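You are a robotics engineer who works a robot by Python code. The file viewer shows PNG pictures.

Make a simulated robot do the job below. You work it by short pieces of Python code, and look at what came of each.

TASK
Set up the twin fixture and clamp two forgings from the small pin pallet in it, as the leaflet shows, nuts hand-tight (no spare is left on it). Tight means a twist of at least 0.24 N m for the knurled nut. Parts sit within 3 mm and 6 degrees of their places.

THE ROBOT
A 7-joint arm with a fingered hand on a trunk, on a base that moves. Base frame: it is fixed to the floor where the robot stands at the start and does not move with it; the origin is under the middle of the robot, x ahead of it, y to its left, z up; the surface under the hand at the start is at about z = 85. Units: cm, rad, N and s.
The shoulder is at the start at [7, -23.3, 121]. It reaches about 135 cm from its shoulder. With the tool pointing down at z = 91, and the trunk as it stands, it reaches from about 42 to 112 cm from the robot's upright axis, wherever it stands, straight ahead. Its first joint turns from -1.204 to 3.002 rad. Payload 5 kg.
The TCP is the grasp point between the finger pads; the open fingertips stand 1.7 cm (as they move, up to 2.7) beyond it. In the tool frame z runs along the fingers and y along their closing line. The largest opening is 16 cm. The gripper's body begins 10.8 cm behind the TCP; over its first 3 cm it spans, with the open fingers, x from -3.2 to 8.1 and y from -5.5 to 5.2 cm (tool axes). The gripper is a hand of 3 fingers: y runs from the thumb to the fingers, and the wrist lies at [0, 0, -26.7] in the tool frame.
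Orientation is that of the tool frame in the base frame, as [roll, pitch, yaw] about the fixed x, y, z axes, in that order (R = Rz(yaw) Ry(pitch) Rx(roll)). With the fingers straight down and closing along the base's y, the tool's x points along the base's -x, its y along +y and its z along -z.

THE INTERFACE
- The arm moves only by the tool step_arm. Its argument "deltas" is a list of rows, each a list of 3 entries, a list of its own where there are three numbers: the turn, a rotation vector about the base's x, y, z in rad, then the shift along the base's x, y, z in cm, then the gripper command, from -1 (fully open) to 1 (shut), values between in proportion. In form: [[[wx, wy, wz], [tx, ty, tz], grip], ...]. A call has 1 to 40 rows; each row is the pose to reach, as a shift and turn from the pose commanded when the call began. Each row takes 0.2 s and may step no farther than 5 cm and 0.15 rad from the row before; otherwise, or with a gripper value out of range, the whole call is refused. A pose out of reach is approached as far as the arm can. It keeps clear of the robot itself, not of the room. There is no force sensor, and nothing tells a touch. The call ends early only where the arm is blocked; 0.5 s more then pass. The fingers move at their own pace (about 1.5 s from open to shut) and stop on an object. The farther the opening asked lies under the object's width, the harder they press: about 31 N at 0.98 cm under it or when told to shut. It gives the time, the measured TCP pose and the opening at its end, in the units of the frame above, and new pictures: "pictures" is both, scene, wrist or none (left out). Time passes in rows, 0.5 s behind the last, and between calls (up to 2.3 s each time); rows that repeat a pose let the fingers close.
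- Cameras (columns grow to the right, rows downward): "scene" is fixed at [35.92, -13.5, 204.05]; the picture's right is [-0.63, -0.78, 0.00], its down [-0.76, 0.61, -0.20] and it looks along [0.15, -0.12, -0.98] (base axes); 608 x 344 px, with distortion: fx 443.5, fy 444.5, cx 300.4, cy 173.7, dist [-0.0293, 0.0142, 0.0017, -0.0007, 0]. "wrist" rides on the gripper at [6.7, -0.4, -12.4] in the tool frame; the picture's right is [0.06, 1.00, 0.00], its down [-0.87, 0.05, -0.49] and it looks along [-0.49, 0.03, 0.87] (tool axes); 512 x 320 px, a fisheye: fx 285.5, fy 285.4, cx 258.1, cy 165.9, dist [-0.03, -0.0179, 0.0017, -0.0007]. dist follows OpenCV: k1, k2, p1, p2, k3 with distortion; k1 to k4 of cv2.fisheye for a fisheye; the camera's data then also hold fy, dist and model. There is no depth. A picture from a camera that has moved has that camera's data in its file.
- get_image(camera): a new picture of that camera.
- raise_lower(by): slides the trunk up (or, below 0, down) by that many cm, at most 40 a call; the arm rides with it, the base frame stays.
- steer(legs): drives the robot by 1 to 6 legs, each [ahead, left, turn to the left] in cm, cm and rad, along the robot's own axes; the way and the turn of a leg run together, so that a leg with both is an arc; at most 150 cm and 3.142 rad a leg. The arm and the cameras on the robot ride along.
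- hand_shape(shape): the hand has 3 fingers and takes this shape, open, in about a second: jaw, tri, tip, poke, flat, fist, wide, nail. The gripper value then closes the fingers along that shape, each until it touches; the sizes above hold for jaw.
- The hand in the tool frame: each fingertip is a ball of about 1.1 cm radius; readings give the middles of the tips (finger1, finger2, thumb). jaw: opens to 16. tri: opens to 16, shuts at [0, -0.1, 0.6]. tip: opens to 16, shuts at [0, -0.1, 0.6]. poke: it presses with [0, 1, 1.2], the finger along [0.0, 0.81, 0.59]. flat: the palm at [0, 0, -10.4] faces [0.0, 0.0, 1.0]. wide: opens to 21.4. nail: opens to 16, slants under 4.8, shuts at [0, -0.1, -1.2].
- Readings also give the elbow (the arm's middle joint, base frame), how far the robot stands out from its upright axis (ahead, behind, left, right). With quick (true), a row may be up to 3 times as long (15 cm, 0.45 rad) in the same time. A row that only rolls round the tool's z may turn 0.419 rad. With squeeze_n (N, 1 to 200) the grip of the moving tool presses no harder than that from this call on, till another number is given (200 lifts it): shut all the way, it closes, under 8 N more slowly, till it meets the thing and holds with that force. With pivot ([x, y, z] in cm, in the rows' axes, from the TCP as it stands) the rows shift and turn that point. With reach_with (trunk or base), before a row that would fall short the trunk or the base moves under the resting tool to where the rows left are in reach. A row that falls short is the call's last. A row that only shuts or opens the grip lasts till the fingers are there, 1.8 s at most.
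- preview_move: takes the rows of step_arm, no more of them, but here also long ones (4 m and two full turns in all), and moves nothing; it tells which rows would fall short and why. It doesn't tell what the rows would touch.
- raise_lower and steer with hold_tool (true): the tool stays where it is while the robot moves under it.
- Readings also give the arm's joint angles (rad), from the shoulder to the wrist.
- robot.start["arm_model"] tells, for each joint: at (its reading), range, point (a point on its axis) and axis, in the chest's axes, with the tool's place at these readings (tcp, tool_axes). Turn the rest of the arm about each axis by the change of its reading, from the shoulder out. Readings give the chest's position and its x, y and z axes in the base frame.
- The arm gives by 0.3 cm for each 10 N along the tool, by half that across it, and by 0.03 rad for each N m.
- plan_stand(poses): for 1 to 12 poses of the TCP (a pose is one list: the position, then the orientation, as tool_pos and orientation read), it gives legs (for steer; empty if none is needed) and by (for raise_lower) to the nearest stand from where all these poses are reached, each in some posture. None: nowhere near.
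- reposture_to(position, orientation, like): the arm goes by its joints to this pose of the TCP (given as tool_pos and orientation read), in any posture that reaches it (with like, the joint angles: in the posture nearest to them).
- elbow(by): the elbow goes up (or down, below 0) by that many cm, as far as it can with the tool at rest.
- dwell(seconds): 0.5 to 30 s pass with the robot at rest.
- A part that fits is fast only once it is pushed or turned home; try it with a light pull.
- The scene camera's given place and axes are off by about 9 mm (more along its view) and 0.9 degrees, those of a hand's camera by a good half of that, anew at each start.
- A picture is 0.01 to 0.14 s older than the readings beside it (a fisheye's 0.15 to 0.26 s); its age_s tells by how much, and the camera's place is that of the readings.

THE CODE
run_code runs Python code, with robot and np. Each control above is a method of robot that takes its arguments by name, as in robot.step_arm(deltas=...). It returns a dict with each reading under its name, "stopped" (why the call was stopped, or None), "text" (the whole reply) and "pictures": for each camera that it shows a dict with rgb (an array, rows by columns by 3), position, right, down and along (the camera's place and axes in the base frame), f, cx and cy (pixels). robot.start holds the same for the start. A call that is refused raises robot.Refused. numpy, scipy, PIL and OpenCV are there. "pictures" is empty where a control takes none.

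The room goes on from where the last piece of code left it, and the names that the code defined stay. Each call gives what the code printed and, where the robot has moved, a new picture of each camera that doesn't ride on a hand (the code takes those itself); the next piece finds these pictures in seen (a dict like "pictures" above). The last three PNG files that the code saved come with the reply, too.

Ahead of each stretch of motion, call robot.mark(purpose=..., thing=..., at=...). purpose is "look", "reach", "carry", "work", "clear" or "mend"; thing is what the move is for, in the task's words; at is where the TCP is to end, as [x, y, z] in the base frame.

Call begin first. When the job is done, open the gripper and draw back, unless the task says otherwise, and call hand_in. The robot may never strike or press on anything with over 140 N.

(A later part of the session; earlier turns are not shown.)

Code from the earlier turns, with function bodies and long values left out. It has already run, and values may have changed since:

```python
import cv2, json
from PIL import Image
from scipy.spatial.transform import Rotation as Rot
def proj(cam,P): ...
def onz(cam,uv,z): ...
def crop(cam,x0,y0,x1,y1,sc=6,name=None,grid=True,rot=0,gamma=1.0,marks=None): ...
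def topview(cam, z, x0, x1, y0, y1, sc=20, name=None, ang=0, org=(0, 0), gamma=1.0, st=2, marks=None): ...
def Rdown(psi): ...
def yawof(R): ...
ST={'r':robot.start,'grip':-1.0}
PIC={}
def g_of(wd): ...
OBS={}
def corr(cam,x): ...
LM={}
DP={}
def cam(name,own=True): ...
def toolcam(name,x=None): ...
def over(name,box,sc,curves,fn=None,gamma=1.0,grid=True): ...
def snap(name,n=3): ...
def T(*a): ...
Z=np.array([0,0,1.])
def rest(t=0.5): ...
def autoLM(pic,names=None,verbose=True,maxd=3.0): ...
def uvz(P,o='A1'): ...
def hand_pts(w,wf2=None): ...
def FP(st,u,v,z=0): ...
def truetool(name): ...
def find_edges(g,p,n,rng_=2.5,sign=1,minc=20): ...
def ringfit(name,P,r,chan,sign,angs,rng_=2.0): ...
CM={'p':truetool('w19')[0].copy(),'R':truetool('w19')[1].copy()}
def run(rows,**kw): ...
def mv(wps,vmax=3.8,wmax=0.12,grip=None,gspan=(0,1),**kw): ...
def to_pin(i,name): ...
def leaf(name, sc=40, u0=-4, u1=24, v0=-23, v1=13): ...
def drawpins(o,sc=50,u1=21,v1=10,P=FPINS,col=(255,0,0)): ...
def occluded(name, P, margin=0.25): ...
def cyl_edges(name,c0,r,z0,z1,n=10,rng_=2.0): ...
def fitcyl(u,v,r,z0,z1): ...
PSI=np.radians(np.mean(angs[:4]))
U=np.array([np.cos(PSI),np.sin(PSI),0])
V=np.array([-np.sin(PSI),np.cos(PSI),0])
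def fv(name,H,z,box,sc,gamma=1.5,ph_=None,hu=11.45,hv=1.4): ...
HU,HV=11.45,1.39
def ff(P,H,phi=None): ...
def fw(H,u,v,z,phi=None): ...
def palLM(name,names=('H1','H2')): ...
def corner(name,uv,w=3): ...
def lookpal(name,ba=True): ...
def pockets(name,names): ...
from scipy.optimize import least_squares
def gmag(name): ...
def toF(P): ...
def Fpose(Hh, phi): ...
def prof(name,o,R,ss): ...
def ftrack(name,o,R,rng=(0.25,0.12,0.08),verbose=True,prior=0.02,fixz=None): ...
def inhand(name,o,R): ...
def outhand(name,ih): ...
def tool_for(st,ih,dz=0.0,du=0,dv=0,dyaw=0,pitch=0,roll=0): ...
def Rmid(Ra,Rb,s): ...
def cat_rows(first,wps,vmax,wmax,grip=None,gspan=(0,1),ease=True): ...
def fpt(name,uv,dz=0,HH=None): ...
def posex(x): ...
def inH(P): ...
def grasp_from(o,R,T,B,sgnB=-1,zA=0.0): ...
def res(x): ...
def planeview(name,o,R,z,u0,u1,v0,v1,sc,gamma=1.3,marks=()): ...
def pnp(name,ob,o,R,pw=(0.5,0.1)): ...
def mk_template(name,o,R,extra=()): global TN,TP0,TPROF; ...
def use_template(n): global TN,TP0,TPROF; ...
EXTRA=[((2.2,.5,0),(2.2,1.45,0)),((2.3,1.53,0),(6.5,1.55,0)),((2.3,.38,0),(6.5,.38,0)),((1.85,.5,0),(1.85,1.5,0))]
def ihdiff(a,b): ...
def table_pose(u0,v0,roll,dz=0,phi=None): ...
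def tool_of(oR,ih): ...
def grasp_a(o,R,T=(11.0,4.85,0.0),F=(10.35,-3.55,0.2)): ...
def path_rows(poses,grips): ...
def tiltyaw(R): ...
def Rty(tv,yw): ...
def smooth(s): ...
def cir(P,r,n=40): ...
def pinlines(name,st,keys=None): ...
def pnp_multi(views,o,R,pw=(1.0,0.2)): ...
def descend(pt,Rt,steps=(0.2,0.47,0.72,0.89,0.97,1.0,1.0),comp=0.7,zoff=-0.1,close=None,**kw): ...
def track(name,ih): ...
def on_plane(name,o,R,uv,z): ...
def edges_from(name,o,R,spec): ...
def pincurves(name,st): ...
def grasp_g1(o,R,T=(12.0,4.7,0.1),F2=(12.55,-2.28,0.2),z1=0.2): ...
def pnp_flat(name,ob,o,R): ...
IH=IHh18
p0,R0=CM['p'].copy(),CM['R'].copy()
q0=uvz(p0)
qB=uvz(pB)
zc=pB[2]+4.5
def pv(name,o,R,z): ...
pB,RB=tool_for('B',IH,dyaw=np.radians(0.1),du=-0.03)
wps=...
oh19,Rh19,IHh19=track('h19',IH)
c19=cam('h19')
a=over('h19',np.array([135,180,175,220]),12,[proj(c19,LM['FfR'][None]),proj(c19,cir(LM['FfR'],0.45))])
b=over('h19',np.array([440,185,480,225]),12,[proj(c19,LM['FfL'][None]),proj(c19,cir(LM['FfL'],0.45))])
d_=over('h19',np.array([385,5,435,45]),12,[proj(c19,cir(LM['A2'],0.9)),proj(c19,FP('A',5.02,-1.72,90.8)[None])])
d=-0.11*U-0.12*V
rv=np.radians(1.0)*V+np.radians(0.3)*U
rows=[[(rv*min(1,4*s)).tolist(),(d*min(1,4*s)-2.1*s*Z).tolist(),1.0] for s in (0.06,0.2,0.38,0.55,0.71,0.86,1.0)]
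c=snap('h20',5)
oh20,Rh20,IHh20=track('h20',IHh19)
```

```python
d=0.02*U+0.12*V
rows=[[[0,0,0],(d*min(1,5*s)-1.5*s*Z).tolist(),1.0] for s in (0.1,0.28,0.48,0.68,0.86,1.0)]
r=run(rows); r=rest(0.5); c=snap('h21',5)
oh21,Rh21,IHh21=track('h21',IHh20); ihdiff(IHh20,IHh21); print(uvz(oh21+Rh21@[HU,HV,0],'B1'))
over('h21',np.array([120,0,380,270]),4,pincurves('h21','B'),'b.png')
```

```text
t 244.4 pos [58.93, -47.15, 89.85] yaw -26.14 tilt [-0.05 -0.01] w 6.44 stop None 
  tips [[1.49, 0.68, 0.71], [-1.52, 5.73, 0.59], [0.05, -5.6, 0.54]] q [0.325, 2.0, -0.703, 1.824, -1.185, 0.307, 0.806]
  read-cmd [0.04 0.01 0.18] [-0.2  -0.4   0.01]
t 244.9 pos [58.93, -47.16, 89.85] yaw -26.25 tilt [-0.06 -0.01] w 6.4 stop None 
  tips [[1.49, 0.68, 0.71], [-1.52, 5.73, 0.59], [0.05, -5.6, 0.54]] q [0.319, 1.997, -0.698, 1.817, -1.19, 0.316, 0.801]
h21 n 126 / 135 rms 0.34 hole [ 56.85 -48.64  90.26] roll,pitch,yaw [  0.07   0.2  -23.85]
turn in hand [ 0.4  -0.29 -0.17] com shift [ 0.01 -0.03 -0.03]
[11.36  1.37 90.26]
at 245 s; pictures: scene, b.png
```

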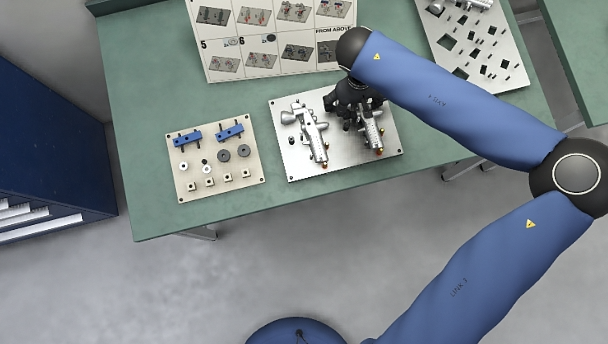

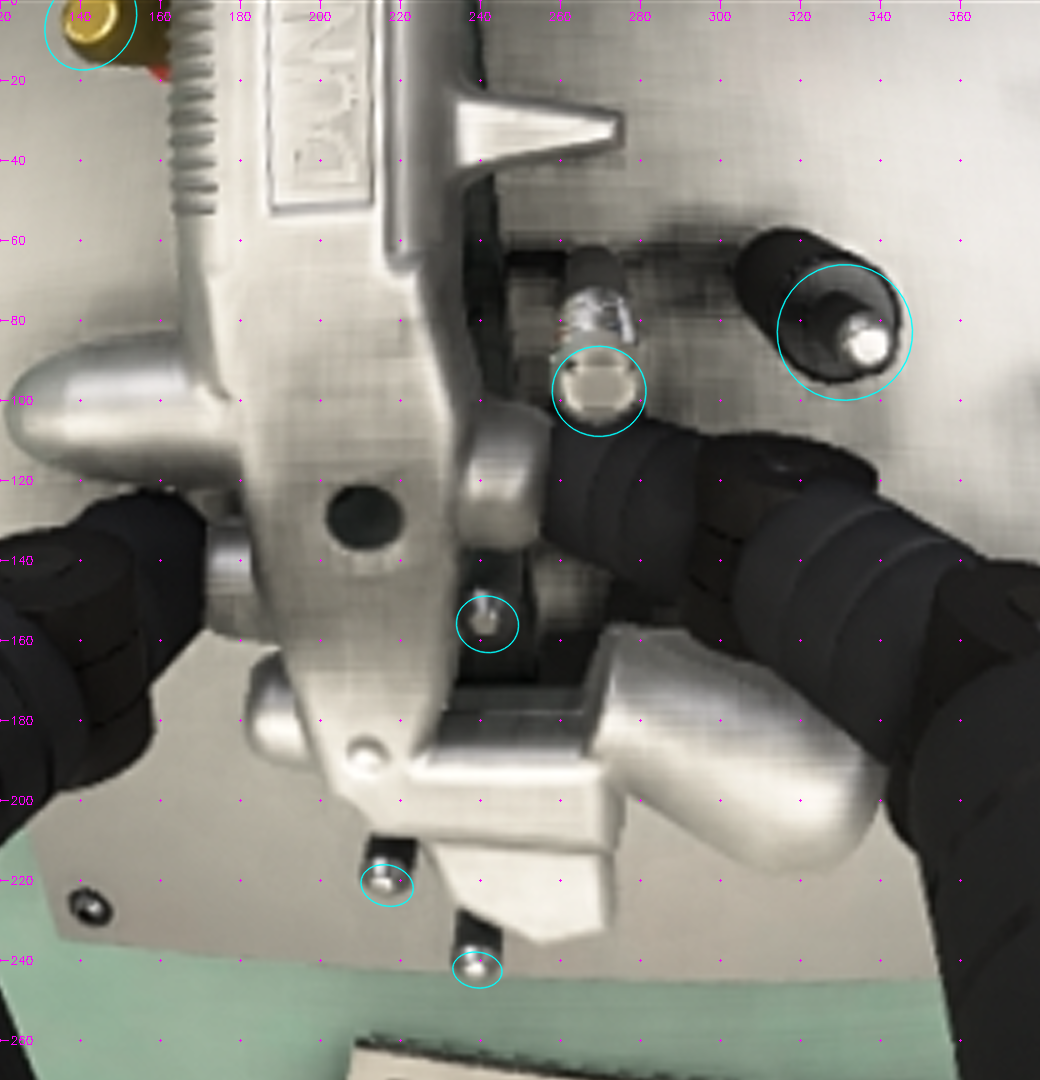

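```python
ims=[]
for n in ('w3','w4','g1','g14'):
    ims.append(topview(cam(n),87.87,6,24,13,38,26,None,PSI,LM['A1'][:2],1.0,2))
Image.fromarray(np.vstack([np.hstack(ims[:2]),np.hstack(ims[2:])])).save('a.png')
crop(PIC['g1'],395,0,512,150,7,'b.png')
crop(PIC['h19'],205,230,350,320,7,'c.png')
```

```text
at 245 s; pictures: a.png, b.png, c.png
```

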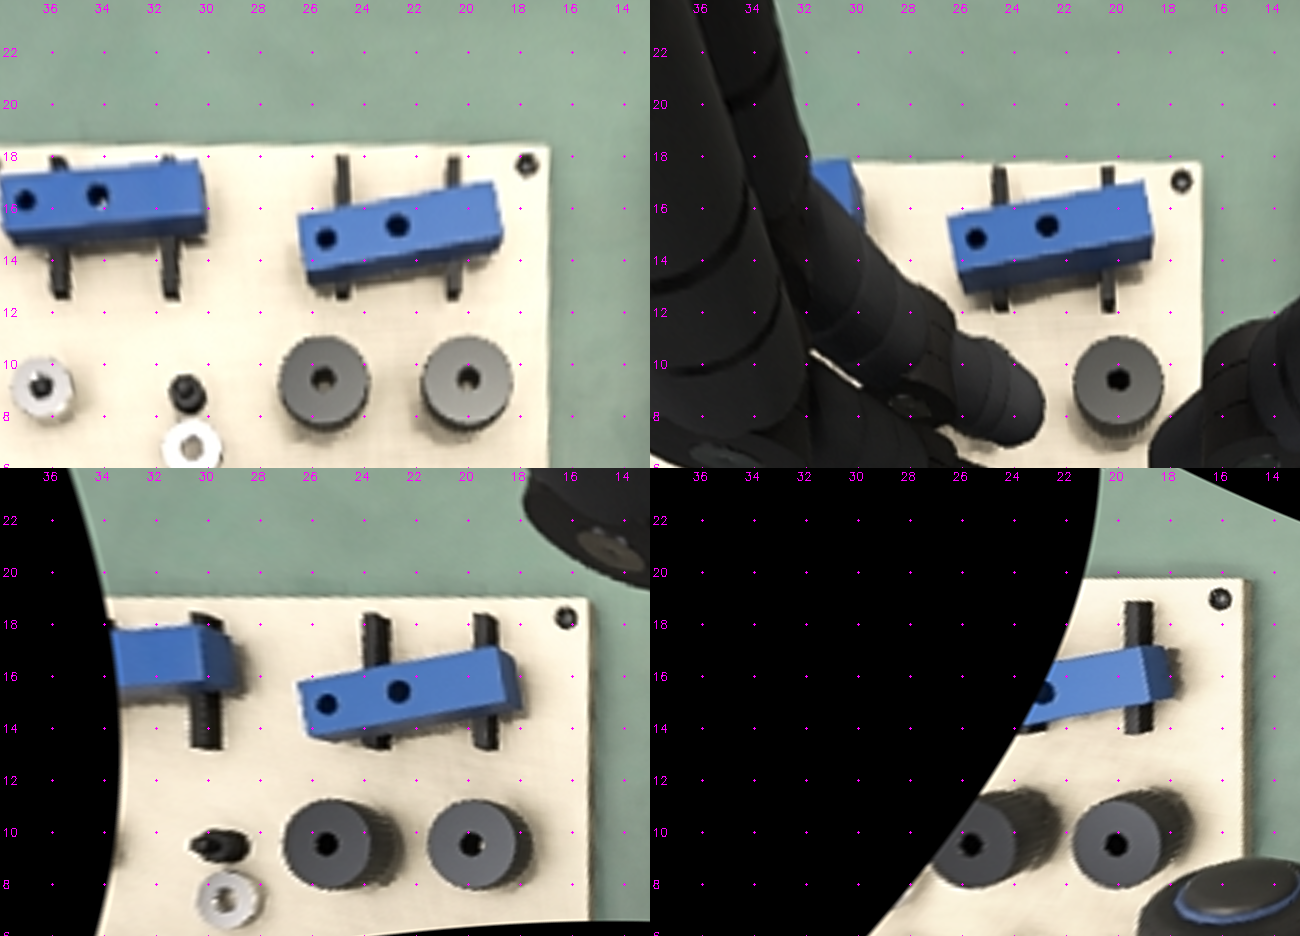

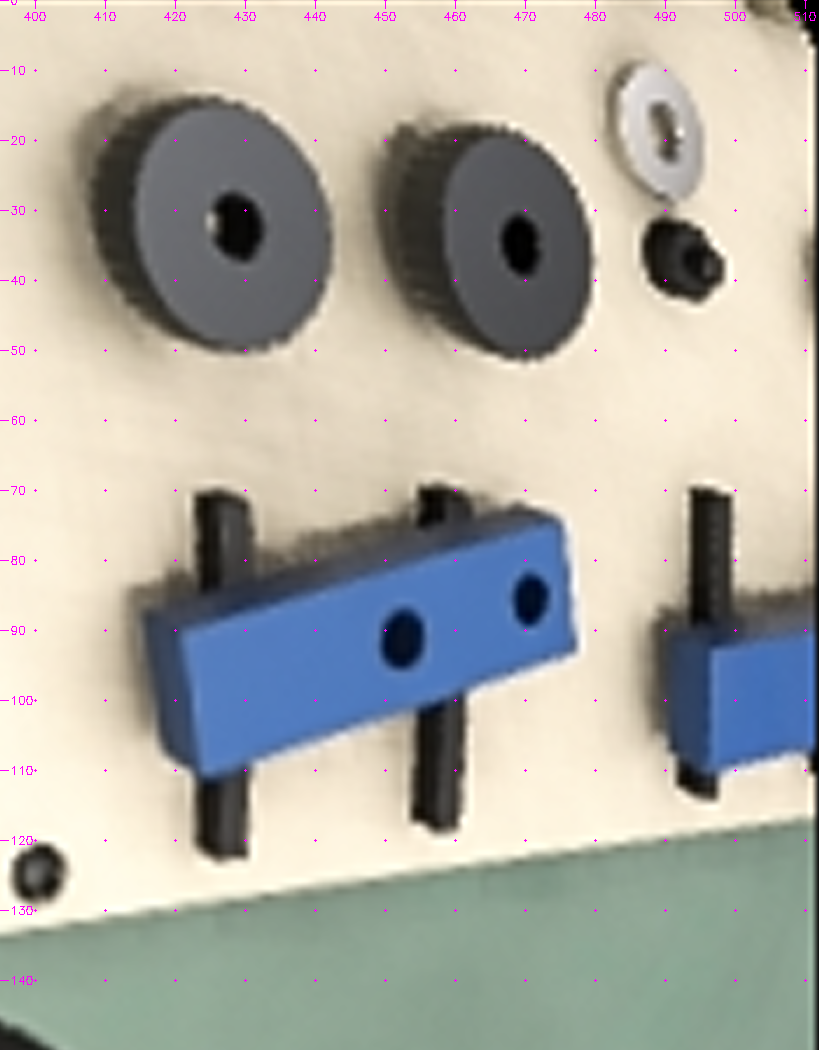

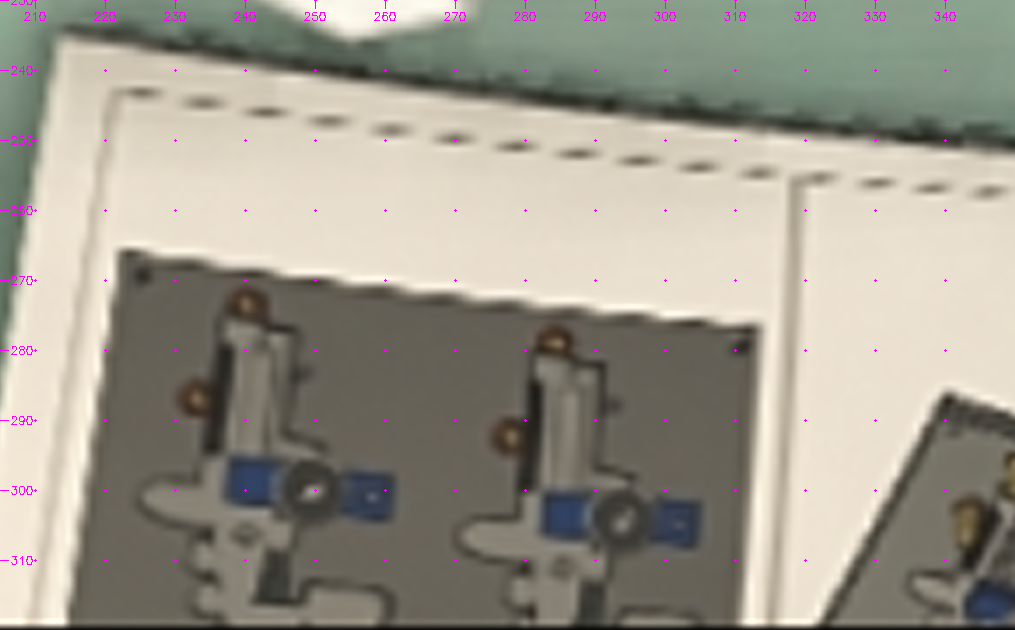

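```python
print({k:uvz(v).round(2).tolist() for k,v in LM.items()})
```

```text
{'A1': [0.0, 0.0, 87.05], 'A2': [5.02, -1.73, 87.05], 'B1': [0.02, -15.23, 87.05], 'B2': [5.03, -16.94, 87.05], 'FfL': [20.78, 9.38, 87.08], 'FfR': [20.84, -20.6, 87.08], 'FnL': [-0.79, 9.41, 87.08], 'FnR': [-0.75, -20.58, 87.08], 'KfL': [19.05, 39.44, 85.88], 'KfR': [19.07, 17.28, 85.88], 'KnL': [0.89, 39.45, 85.88], 'KnR': [0.91, 17.3, 85.88], 'pk1': [15.0, -45.6, 87.36], 'pk2': [12.52, -42.67, 87.44], 'pk3': [25.64, -45.61, 87.46], 'pk4': [23.23, -42.63, 87.38], 'pk5': [21.36, -51.04, 87.5], 'pk6': [22.48, -50.06, 87.41], 'pk7': [17.37, -56.29, 87.38], 'pk8': [14.03, -49.75, 87.38], 'H1': [17.8, -48.83, 89.63], 'H2': [28.44, -48.85, 89.64]}
at 245 s; pictures: none, as the robot has not moved
```

```python
EDX=EXTRA; EXTRA=[]
def vis(name,P,m=12):
    c=cam(name); uv=proj(c,P)[0]
    return (P-c['position'])@c['along']>0 and m<uv[0]<512-m and m<uv[1]<320-m
def sheet(items,half=14,sc=7,cols=8,fn='a.png',gamma=1.0):
    ims=[]
    for name,P,curves,lab in items:
        uv=proj(cam(name),P)[0]; box=np.array([round(uv[0])-half,round(uv[1])-half,round(uv[0])+half,round(uv[1])+half],float)
        im=over(name,box,sc,[proj(cam(name),cv) for cv in curves],grid=False,gamma=gamma); cv2.putText(im,lab,(3,13),0,0.45,(255,255,0),1); ims.append(im)
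    while len(ims)%cols: ims.append(ims[0]*0)
    Image.fromarray(np.vstack([np.hstack(ims[i:i+cols]) for i in range(0,len(ims),cols)])).save(fn)
for st,fn in (('A','a.png'),('B','b.png')):
    P=FP(st,8.736,4.13,94.45); it=[]
    for n in PIC:
        if PIC[n]['model']=='fisheye' and vis(n,P) and np.linalg.norm(cam(n)['position']-P)<24 and PIC[n]['rgb'][int(proj(cam(n),P)[0][1]),int(proj(cam(n),P)[0][0])].mean()>55:
            it.append((n,P,[cir(P,0.4)],n+('*' if n in DP else '')))
    sheet(it[:40],fn=fn)
```

```text
at 245 s; pictures: a.png, b.png
```

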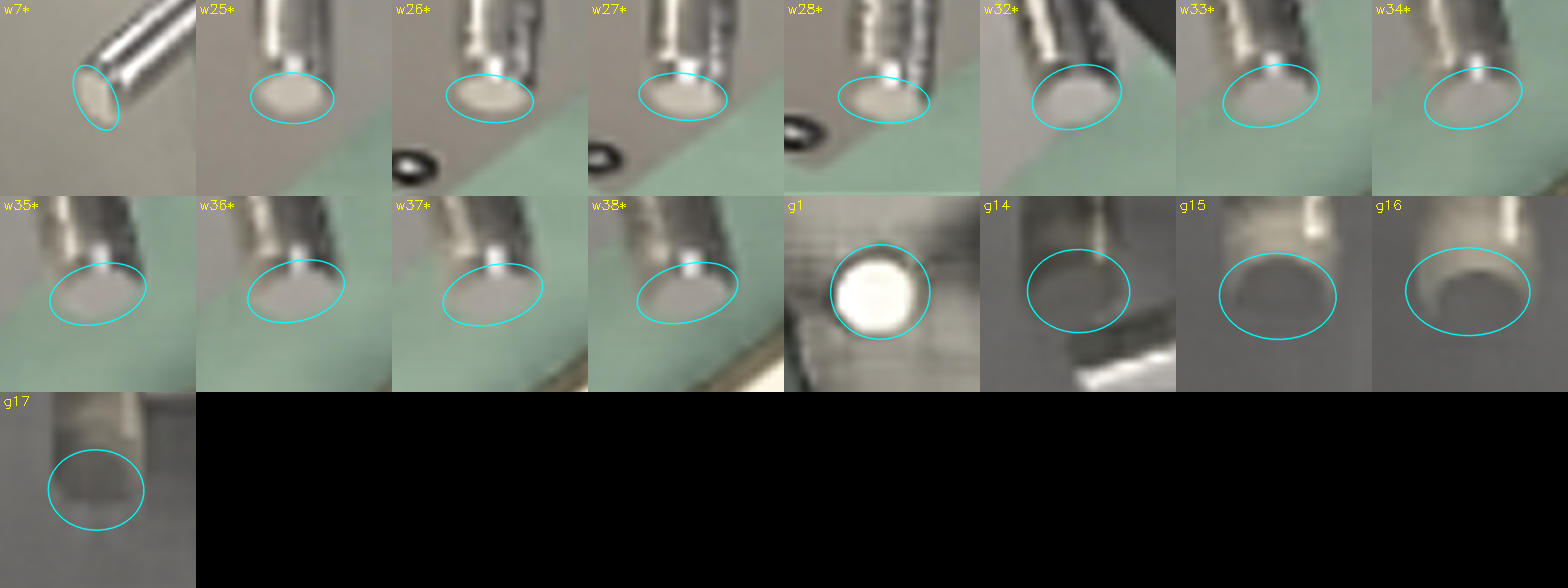

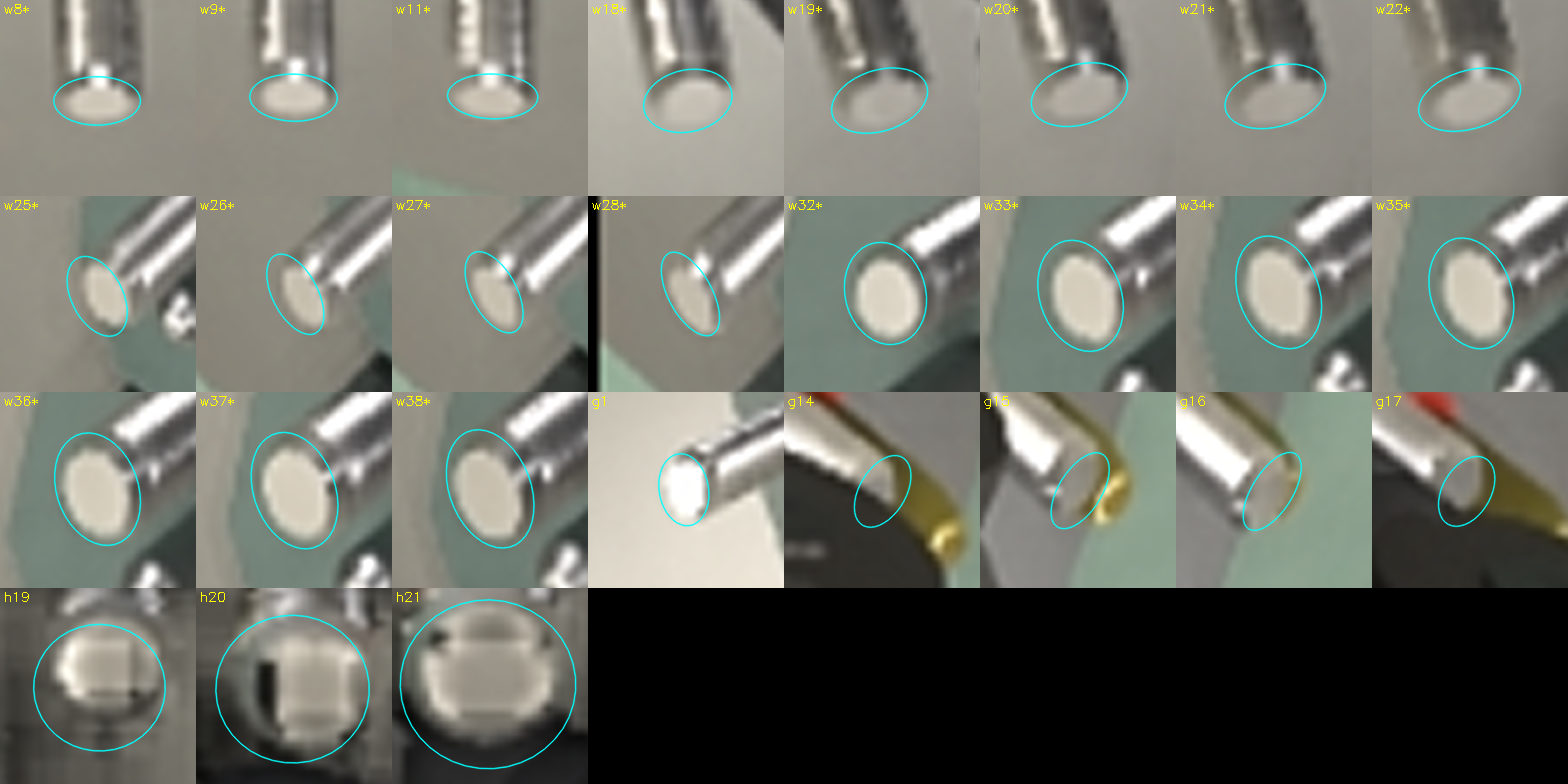

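```python
p0,R0=CM['p'].copy(),CM['R'].copy()
robot.mark(purpose='clear',thing='forging 2',at=(p0+4.5*Z).tolist())
go=g_of(10.5)
r=run([[[0,0,0],[0,0,0],go]]+[[[0,0,0],[0,0,h],go] for h in (0.8,2.4,4.5)]); c=snap('h22',2)
p0,R0=CM['p'].copy(),CM['R'].copy(); q0=uvz(p0)
S1=dict(c=FP('A',15.38,22.66,87.87),a=np.radians(10.0))
Rs=Rdown(PSI+np.pi/2+S1['a']); ps=S1['c']+(-0.2+0.57)*Z
wps=[(FP('A',q0[0]+0.3,q0[1]+1.2,97.2),Rmid(R0,Rs,.04)),(FP('A',14.3,2,98.6),Rmid(R0,Rs,.42)),(FP('A',15.2,16,97.3),Rmid(R0,Rs,.87)),(FP('A',15.38,21.9,94.0),Rs),(ps+3.0*Z,Rs)]
robot.mark(purpose='reach',thing='strap',at=ps.tolist())
r=mv(wps,vmax=3.6,wmax=0.13,grip=g_of(3.8),gspan=(0.2,0.7)); r=rest(0.6); c=snap('k1',5)
Image.fromarray(cv2.resize(c['rgb'],None,fx=2.5,fy=2.5,interpolation=cv2.INTER_CUBIC)).save('a.png')
Image.fromarray(cv2.resize(PIC['h22']['rgb'],None,fx=2,fy=2,interpolation=cv2.INTER_CUBIC)).save('b.png')
```

```text
t 247.3 pos [58.92, -47.19, 94.18] yaw -26.25 tilt [-0.06 -0.01] w 10.78 stop None 
  tips [[1.54, 6.26, 0.65], [-1.45, 6.43, 0.61], [0.05, -6.47, 0.58]] q [0.325, 2.039, -0.656, 1.815, -1.236, 0.367, 0.787]
  read-cmd [ 0.03 -0.03  0.01] [-0.03 -0.04 -0.1 ]
t 252.1 pos [75.6, -17.17, 91.1] yaw 75.55 tilt [0.   0.01] w 3.82 stop None 
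  tips [[1.5, 2.95, 0.66], [-1.5, 2.97, 0.57], [0.0, -3.13, 0.49]] q [-0.504, 2.264, 0.079, 1.915, -0.869, 0.391, -0.361]
  read-cmd [ 0.14 -0.2  -0.14] [ 0.65 -0.01 -0.27]
t 252.7 pos [75.6, -17.17, 91.09] yaw 75.55 tilt [0.   0.01] w 3.82 stop None 
  tips [[1.5, 2.95, 0.66], [-1.5, 2.97, 0.57], [0.0, -3.13, 0.49]] q [-0.504, 2.264, 0.08, 1.915, -0.869, 0.391, -0.361]
at 253 s; pictures: scene, a.png, b.png
```

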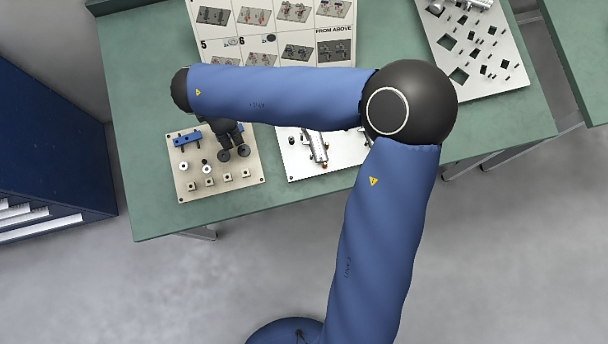

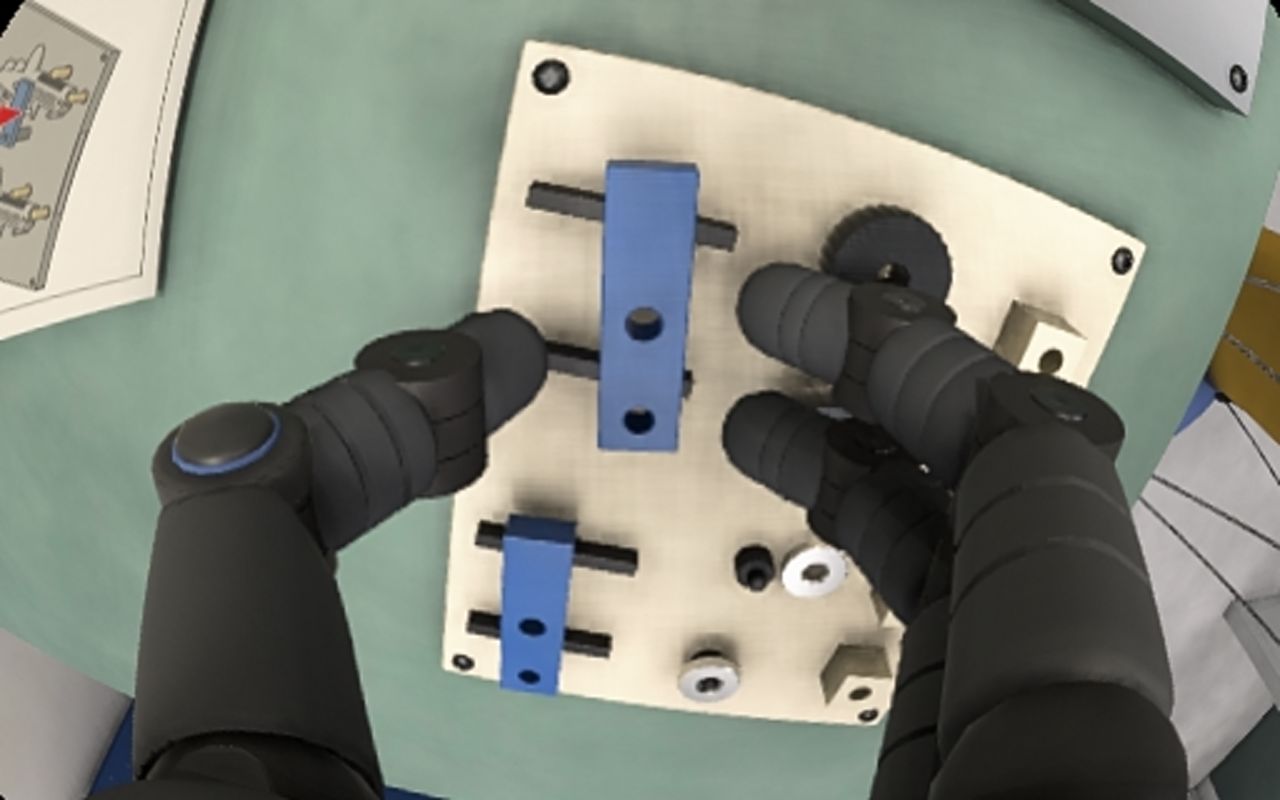

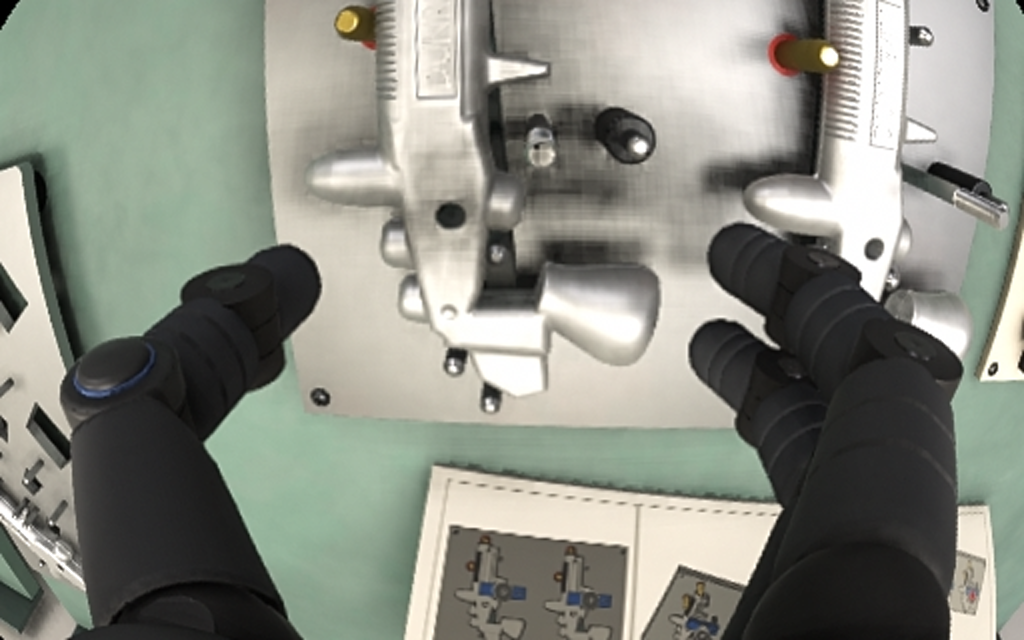

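```python
def fitpose(name,ob=None,auto=True,sp=0.09,sr=0.004,verbose=True,names=None):
    DP.pop(name,None)
    for k in [k for k in OBS if k[0]==name]: del OBS[k]
    if auto: autoLM(name,names=names or ['FfR','FfL','FnL','FnR','KnR','KnL','KfR','KfL'],verbose=False,maxd=4.0)
    L=[(n,LM[n],OBS[(p,n)][0],OBS[(p,n)][1]) for p,n in OBS if p==name]+list(ob or [])
    c0=cam(name,own=False)
    def f(x):
        c=corr(c0,x); return np.r_[np.concatenate([(proj(c,P)[0]-np.array(uv))/s_ for _,P,uv,s_ in L]) if L else [],x[:3]/sp,x[3:]/sr]
    s=least_squares(f,np.zeros(6),loss='soft_l1',f_scale=2.0); DP[name]=s.x; c=cam(name)
    if verbose:
        p,R=truetool(name); d=p-PIC[name]['tool_pos']
        print(name,[(n,(proj(c,P)[0]-np.array(uv)).round(1).tolist()) for n,P,uv,_ in L],'tool-read (u,v,z)',np.round([d@U,d@V,d[2]],2))
fitpose('k1')
crop(PIC['k1'],225,55,305,190,9,'a.png'); crop(PIC['k1'],185,195,350,290,8,'b.png')
```

```text
k1 [('FnL', [0.0, 0.0]), ('KnR', [-0.1, 0.2]), ('KnL', [0.2, -0.3]), ('KfR', [-0.1, -0.2]), ('KfL', [0.1, 0.1])] tool-read (u,v,z) [-0.09  0.02  0.08]
at 253 s; pictures: a.png, b.png
```

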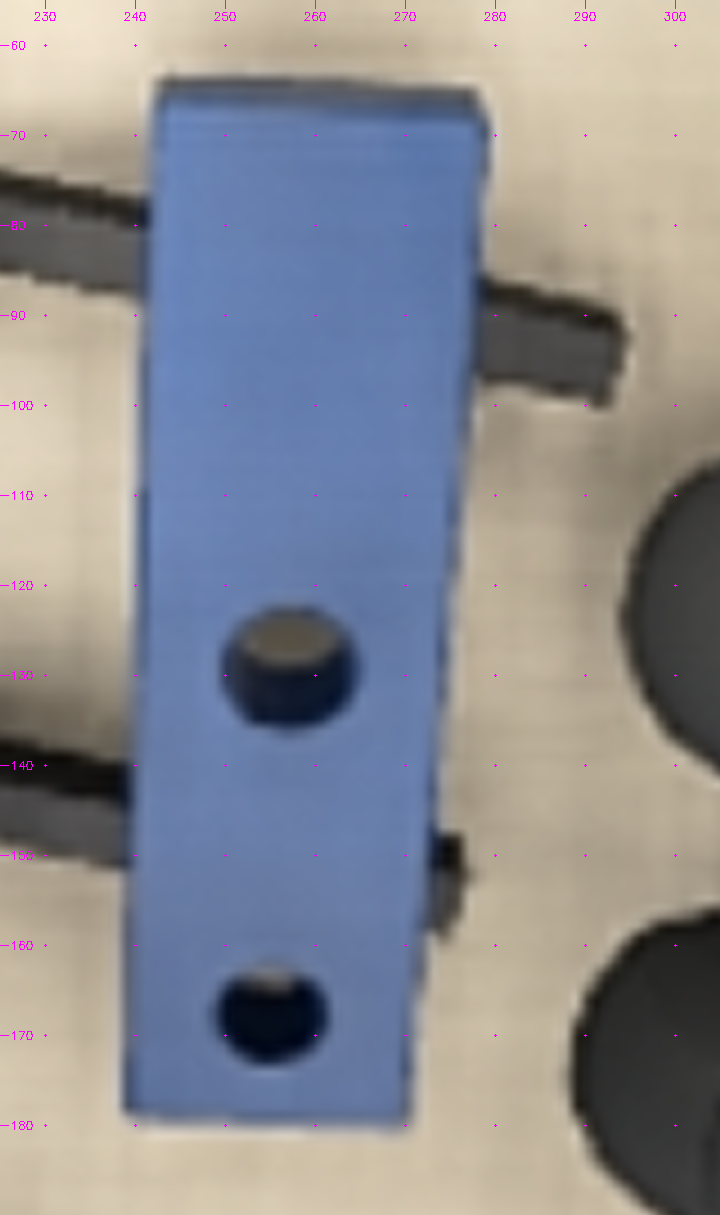

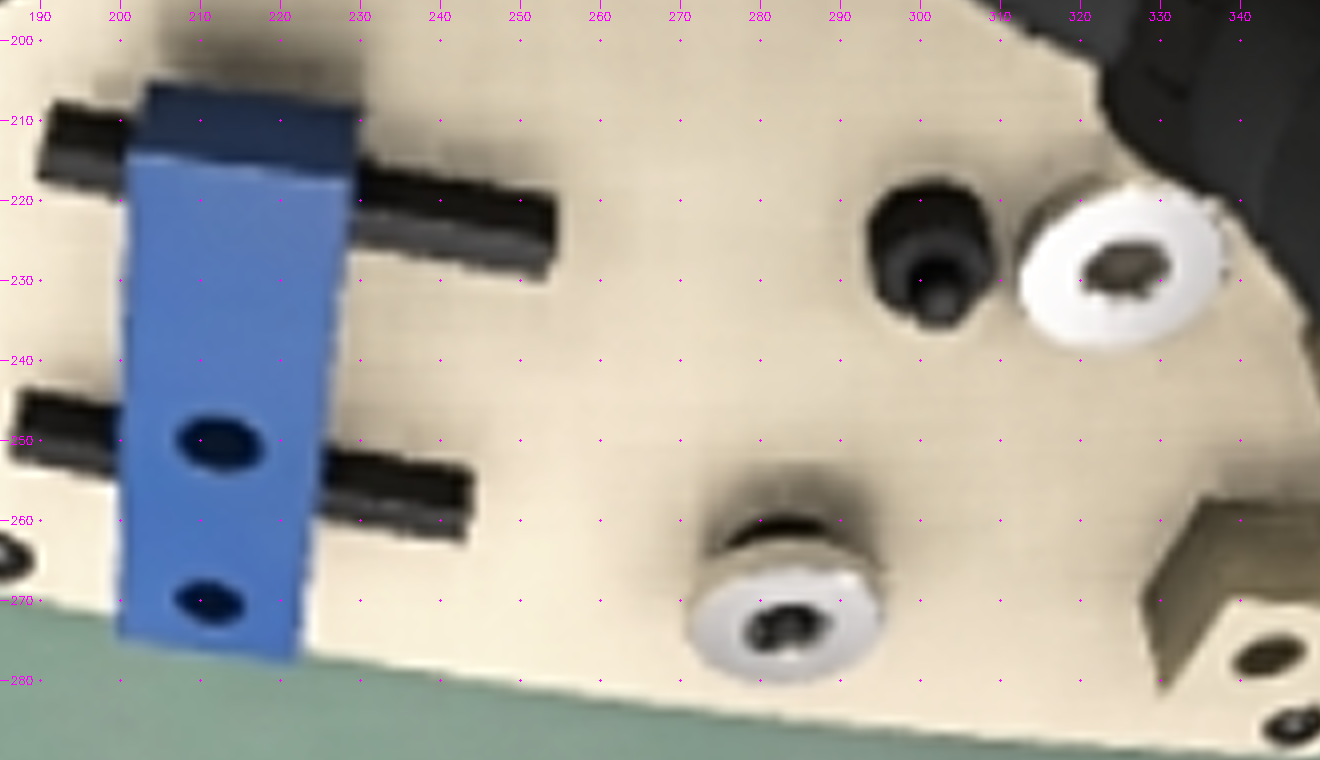

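```python
fitpose('g1',names=['KfR','FfR','FnR','FnL','FfL'])
def hole_c(name,P,r,chan=(-1,0,1.6),sign=1):
    try:
        Q,rr,e=ringfit(name,P,r,chan,sign,np.arange(0,360,15),2.5); return proj(cam(name),Q)[0],rr
    except Exception as ex: return None,None
for lab,uv,r0 in (('mid',(257.3,129.2),.45),('end',(255.2,167.7),.4),('mid2',(212.5,250.3),.45),('end2',(211.2,270.2),.4)):
    P=onz(cam('k1'),np.array([uv]),87.87)[0]; ob=[]
    for n in ('k1','w3','w4','g1'):
        if not vis(n,P) or (n=='w4' and lab.endswith('2')): continue
        c_,rr=hole_c(n,P,r0); ob+=[n,c_]; print(lab,n,c_.round(1),round(rr,3))
    Q,e=T(*ob); print(lab,uvz(Q).round(3),e)
print([uvz(onz(cam('k1'),np.array([k]),87.87)[0]).round(2) for k in ((242.3,66.7),(279.3,68.5),(238.7,178.8),(270.3,180.5))])
```

```text
g1 [('KfR', [-0.3, 0.6]), ('FfR', [-0.5, 0.2]), ('FnR', [-0.1, 0.2]), ('FfL', [0.6, -2.3])] tool-read (u,v,z) [-0.03  0.14  0.  ]
mid k1 [257.1 129.3] 0.463
mid w3 [235.7 177.7] 0.428
mid w4 [269.7 234.9] 0.425
mid g1 [452.5  91.4] 0.433
mid [15.36 22.72 87.83] [[0.3, 0.3], [0.1, -0.0], [-0.1, -0.0], [-0.1, 0.2]]
end k1 [255.2 168. ] 0.403
end w3 [259.4 175.3] 0.372
end w4 [299.1 231.9] 0.381
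end g1 [470.8  85.6] 0.381
end [14.85 25.47 87.83] [[0.2, 0.1], [0.0, -0.0], [-0.1, -0.1], [-0.0, 0.2]]
mid2 k1 [212.5 250.6] 0.437
mid2 w3 [329.5 190.4] 0.401
mid2 [16.57 34.3  87.79] [[0.0, -0.0], [0.0, 0.0]]
end2 k1 [211.3 270.3] 0.385
end2 w3 [350.5 189.7] 0.368
end2 [16.34 37.07 87.81] [[0.0, -0.0], [0.0, 0.0]]
[array([17.12, 19.01, 87.87]), array([15.02, 18.62, 87.87]), array([15.78, 26.55, 87.87]), array([13.63, 26.18, 87.87])]
at 253 s; pictures: none, as the robot has not moved
```

```python
def descend2(name,pt,Rt,steps=(0.22,0.5,0.75,0.92,1.0,1.0),close=None,zoff=0.0,**kw):
    """move by the difference between the pose seen in picture `name` and the target"""
    p,R=truetool(name); d=np.array(pt)-p+zoff*Z; rv=Rot.from_matrix(Rt@R.T).as_rotvec(); g=ST['grip']
    rows=[[(rv*min(1,2*s)).tolist(),(d*[min(1,2*s),min(1,2*s),s]).tolist(),g] for s in steps]
    if close is not None: rows.append([rv.tolist(),d.tolist(),float(close)])
    return run(rows,**kw)
a1=np.radians(10.5); Rs=Rdown(PSI+np.pi/2+a1); ps=FP('A',15.36,22.72,88.22)
robot.mark(purpose='reach',thing='strap',at=ps.tolist())
r=descend2('k1',ps,Rs,close=1.0,zoff=-0.06,squeeze_n=20); r=rest(0.6); c=snap('k2',5); fitpose('k2')
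p,R=truetool('k2'); print(uvz(p),[uvz(p+R@t).round(2).tolist() for t in c['tips']])
crop(PIC['k2'],180,40,340,240,5,'a.png')
```

```text
t 255.7 pos [75.22, -16.94, 88.22] yaw 76.01 tilt [-0.  0.] w 1.89 stop None 
  tips [[1.48, 2.14, 0.56], [-1.54, 2.01, 0.6], [-0.06, -1.78, 0.42]] q [-0.56, 2.26, 0.089, 1.916, -0.845, 0.351, -0.353]
  read-cmd [-0.17 -0.18 -0.01] [ 0.73  0.25 -0.51]
t 256.3 pos [75.22, -16.92, 88.22] yaw 76.29 tilt [-0. -0.] w 1.88 stop None 
  tips [[1.47, 2.3, 0.72], [-1.54, 2.01, 0.6], [-0.06, -1.78, 0.42]] q [-0.562, 2.262, 0.089, 1.918, -0.845, 0.349, -0.356]
k2 [('KnR', [-0.1, 0.2]), ('KfR', [-0.1, -0.2]), ('KfL', [0.3, 0.0])] tool-read (u,v,z) [-0.01  0.04 -0.03]
[15.14 22.65 88.19] [[13.14, 20.78, 87.48], [12.88, 23.8, 87.59], [16.88, 23.03, 87.77]]
at 256 s; pictures: scene, a.png
```

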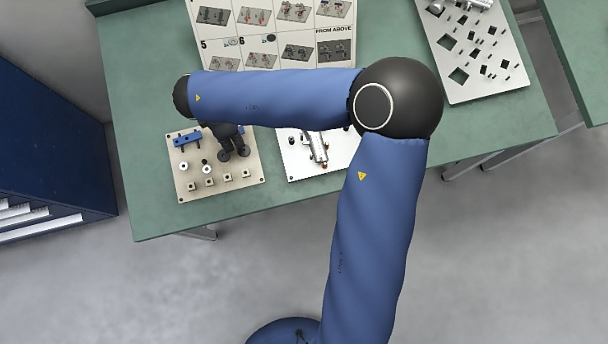

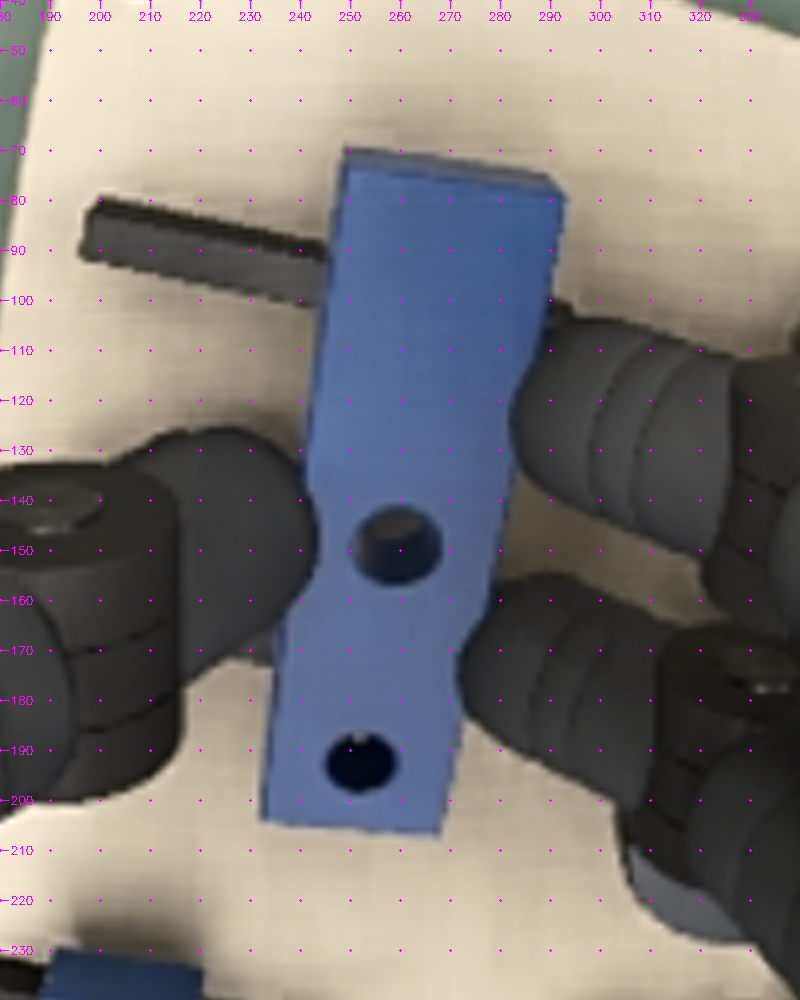

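```python
def strap_pts(D):
    P=[];N=[];K=[]
    for s_ in np.arange(-3.6,3.65,0.2):
        for sg in (1,-1): P.append([s_,sg*D['w'],0]); N.append([0,sg,0]); K.append('w')
    for y in np.arange(-0.85,0.86,0.17):
        P.append([D['e'],y,0]); N.append([1,0,0]); K.append('e')
        P.append([-D['n'],y,0]); N.append([-1,0,0]); K.append('n')
    for a in np.linspace(0,2*np.pi,24,endpoint=False):
        n=np.array([np.cos(a),np.sin(a),0])
        P.append(D['r1']*n); N.append(-n); K.append('r1')
        P.append(np.array([D['d'],0,0])+D['r2']*n); N.append(-n); K.append('r2')
    return np.array(P),np.array(N),np.array(K)
SD=dict(w=1.09,e=3.8,n=3.87,r1=0.45,r2=0.39,d=2.8)
def hand_mask(name,P):
    """True where the point P (base frame) is hidden by, or next to, a finger"""
    p,R=truetool(name); t=np.array(PIC[name]['tips']); tc=toolcam(name)
    w1=2*(t[0,1]-1.03); w2=2*(t[1,1]-1.03); wt=2*(-t[2,1]-1.14)
    Hh=np.r_[hand_pts(max(w1,0),max(w2,0))[:54],hand_pts(max(wt,0))[54:]]
    Hh[:9,1]+=min(w1,0)/2*np.linspace(1,0,9); Hh[27:36,1]+=min(w2,0)/2*np.linspace(1,0,9); Hh[54:63,1]-=min(wt,0)/2*np.linspace(1,0,9)
    o=np.array(tc['position']); D=(np.atleast_2d(P)-p)@R-o; L=np.linalg.norm(D,axis=1); D=D/L[:,None]
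    C=Hh[:,:3]-o; tt=D@C.T; dist=np.sqrt(np.maximum((C**2).sum(1)[None]-tt**2,0))
    return ((dist<Hh[None,:,3]+0.13)&(tt<L[:,None]+1.2)).any(1)
def strack(name,o,R,fit_dims=False,fix=False,verbose=True,rngs=(5,2.5,1.5),rollsd=0.03):
    c=cam(name); rgb=PIC[name]['rgb'].astype(float); g=rgb@[-1,0,1.0]; gb=rgb[...,2]; Rs0=R.copy(); D=dict(SD)
    for rg in rngs:
        P,N,K=strap_pts(D); W=P@R.T+o; uv=proj(c,W); Tt=np.cross([0,0,1],N)@R.T; t=proj(c,W+0.02*Tt)-uv; t/=np.linalg.norm(t,axis=1)[:,None]
        n=np.c_[-t[:,1],t[:,0]]; n*=np.sign(((proj(c,W+0.02*N@R.T)-uv)*n).sum(1))[:,None]
        use=~hand_mask(name,W); E=np.zeros_like(uv); ok=np.zeros(len(P),bool)
        for sel,gg in ((np.isin(K,['w','e']),g),(np.isin(K,['n','r1','r2']),gb)):
            i=np.where(sel&use)[0]; e,k=find_edges(gg,uv[i],n[i],rg,-1,12); E[i[k]]=e; ok[i[k]]=True
        keys=list(D)
        def un(x):
            DD={k:D[k]+(x[6+j] if fit_dims else 0) for j,k in enumerate(keys)}; return o+x[:3],Rot.from_rotvec(x[3:6]).as_matrix()@R,DD
        def f(x):
            o2,R2,DD=un(x); e=((proj(c,strap_pts(DD)[0]@R2.T+o2)-E)*n).sum(1)[ok]/0.25
            rv=Rot.from_matrix(Rs0.T@R2).as_rotvec()
            return np.r_[e,rv[0]/rollsd,rv[1]/(0.001 if fix else 0.1),x[2]/(0.001 if fix else 1),x[6:]/0.1]
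        s=least_squares(f,np.zeros(12 if fit_dims else 6),loss='soft_l1'); o,R,D=un(s.x)
    if verbose: print(name,'n',ok.sum(),'rms %.2f'%(0.25*np.sqrt(np.mean(s.fun[:ok.sum()]**2))),'mid',uvz(o).round(3),'end',uvz(o+R@[2.8,0,0]).round(3),'roll,pitch,ang',(np.degrees(Rot.from_matrix(R).as_euler('xyz'))-[0,0,np.degrees(PSI)+90]).round(2))
    return (o,R,D) if fit_dims else (o,R)
def Rstrap(a): return Rot.from_euler('z',PSI+np.pi/2+a).as_matrix()
o,R,D=strack('k1',FP('A',15.36,22.72,87.84),Rstrap(a1),fit_dims=True,fix=True,rollsd=0.001); print(D); SD=D
strack('k1',o,R)
os_,Rs_=strack('k2',FP('A',15.0,22.7,87.84),Rstrap(np.radians(15.5)),rngs=(6,4,2.5,1.5))
def sover(name,o,R,box,sc,fn,extra=[]):
    c=cam(name); D=SD; rect=np.array([[-D['n'],D['w'],0],[D['e'],D['w'],0],[D['e'],-D['w'],0],[-D['n'],-D['w'],0],[-D['n'],D['w'],0]]); rect=np.concatenate([np.linspace(a,b,12) for a,b in zip(rect[:-1],rect[1:])])
    return over(name,np.array(box),sc,[(proj(c,k@R.T+o),1) for k in (rect,cir([0,0,0],D['r1']),cir([D['d'],0,0],D['r2']))]+extra,fn)
sover('k2',os_,Rs_,(180,40,340,240),5,'a.png'); IS=inhand('k2',os_,Rs_); print(IS[0])
```

```text
k1 n 143 rms 0.23 mid [15.38 22.7  87.84] end [14.87 25.45 87.84] roll,pitch,ang [-0.  -0.  10.3]
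{'w': np.float64(1.0906812906774823), 'e': np.float64(3.773769503484831), 'n': np.float64(3.935180337615203), 'r1': np.float64(0.4729848277934503), 'r2': np.float64(0.40616964111813575), 'd': np.float64(2.815275486582647)}
k1 n 143 rms 0.22 mid [15.37 22.7  87.84] end [14.87 25.45 87.84] roll,pitch,ang [-0.69 -0.08 10.29]
k2 n 113 rms 0.26 mid [14.94 22.62 87.94] end [14.66 25.41 87.92] roll,pitch,ang [-2.41  0.54  5.64]
[-0.01  0.2   0.25]
at 256 s; pictures: a.png
```

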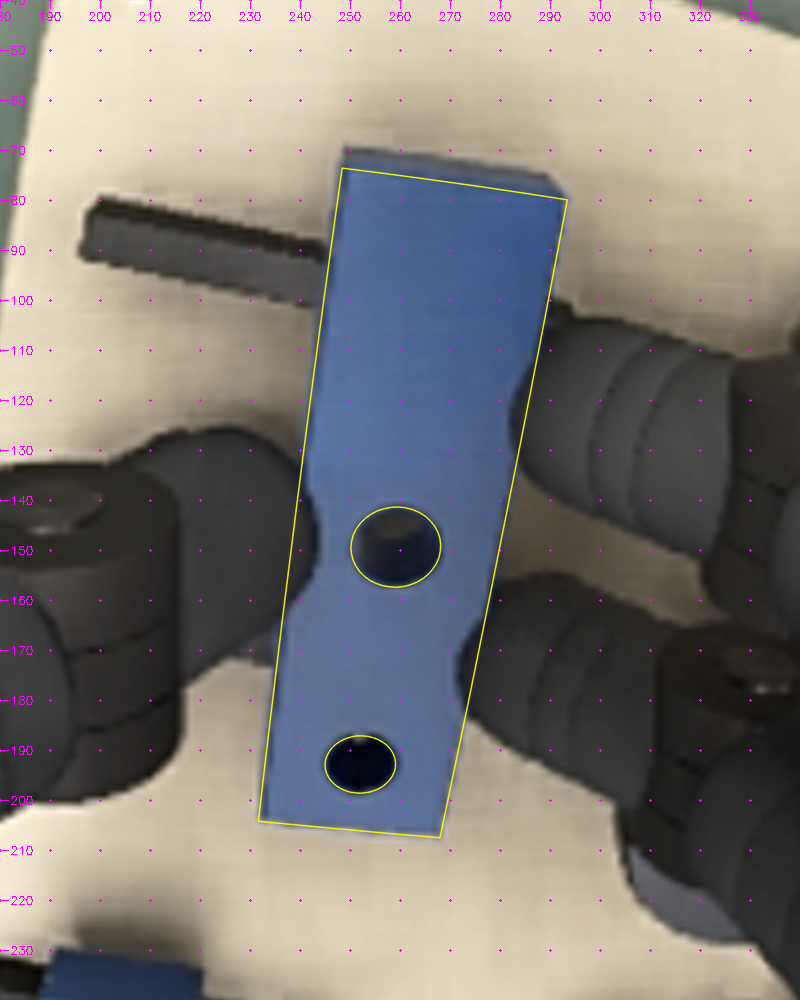

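```python
STUD={s_:FP(s_,8.736,4.13,94.45) for s_ in 'AB'}; HEEL={s_:FP(s_,8.72,6.93,92.0) for s_ in 'AB'}
def strap_tool(o,IS,R=None):
    R=Rstrap(0) if R is None else R; Rt=R@IS[1].T; return np.array(o)-Rt@IS[0],Rt
pt,Rt=strap_tool(STUD['B']+(1.2+0.6)*Z+5.6*V,IS); print(uvz(pt),np.degrees(yawof(Rt)),np.degrees(Rt[:2,2]))
Rt=Rdown(yawof(Rt))
p0,R0=CM['p'].copy(),CM['R'].copy(); q0=uvz(p0); qt=uvz(pt)
wps=[(p0+2.5*Z,R0),(FP('A',q0[0]-1.0,q0[1]-3.5,95.2),Rmid(R0,Rt,.3)),(FP('A',11.3,9,97.9),Rmid(R0,Rt,.8)),(FP('A',9.3,0.5,97.9),Rt),(pt,Rt)]
robot.mark(purpose='carry',thing='strap',at=(STUD['B']-2.7*Z).tolist())
r=mv(wps,vmax=2.8,wmax=0.1); r=rest(0.6); c=snap('k3',5); fitpose('k3')
os_,Rs_=strack('k3',*outhand('k3',IS)); IS3=inhand('k3',os_,Rs_); print(IS3[0],np.degrees(Rot.from_matrix(IS3[1]@IS[1].T).as_rotvec()))
Image.fromarray(cv2.resize(c['rgb'],None,fx=2.5,fy=2.5,interpolation=cv2.INTER_CUBIC)).save('a.png')
c3_=cam('k3'); sover('k3',os_,Rs_,(180,0,340,220),5,'b.png',[proj(c3_,cir(STUD['B'],0.3)),proj(c3_,cir(HEEL['B'],0.3))])
```

```text
[ 8.97 -5.49 96.49] 70.60938173595939 [-2.19  1.21]
t 259.7 pos [58.17, -40.18, 96.39] yaw 70.57 tilt [-0.    0.01] w 1.83 stop None 
  tips [[1.51, 2.15, 0.64], [-1.47, 1.83, 0.58], [0.01, -1.85, 0.46]] q [0.202, 2.22, -0.648, 2.0, -0.948, 0.422, -0.688]
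  read-cmd [ 0.09 -0.16 -0.1 ] [ 0.39  0.08 -0.04]
t 260.3 pos [58.19, -40.18, 96.39] yaw 70.57 tilt [0.   0.01] w 1.83 stop None 
  tips [[1.51, 2.15, 0.64], [-1.47, 1.83, 0.58], [0.01, -1.85, 0.46]] q [0.202, 2.22, -0.648, 2.0, -0.948, 0.422, -0.688]
k3 [('FnL', [-0.1, 0.0]), ('KnR', [0.0, -0.0]), ('KfR', [0.3, -0.1])] tool-read (u,v,z) [-0.02  0.1  -0.03]
k3 n 109 rms 0.31 mid [ 9.   -5.47 96.06] end [ 8.9  -2.68 96.08] roll,pitch,ang [-2.97 -0.52  1.94]
[-0.02  0.12  0.3 ] [ 0.7  -0.27 -1.99]
at 260 s; pictures: scene, a.png, b.png
```

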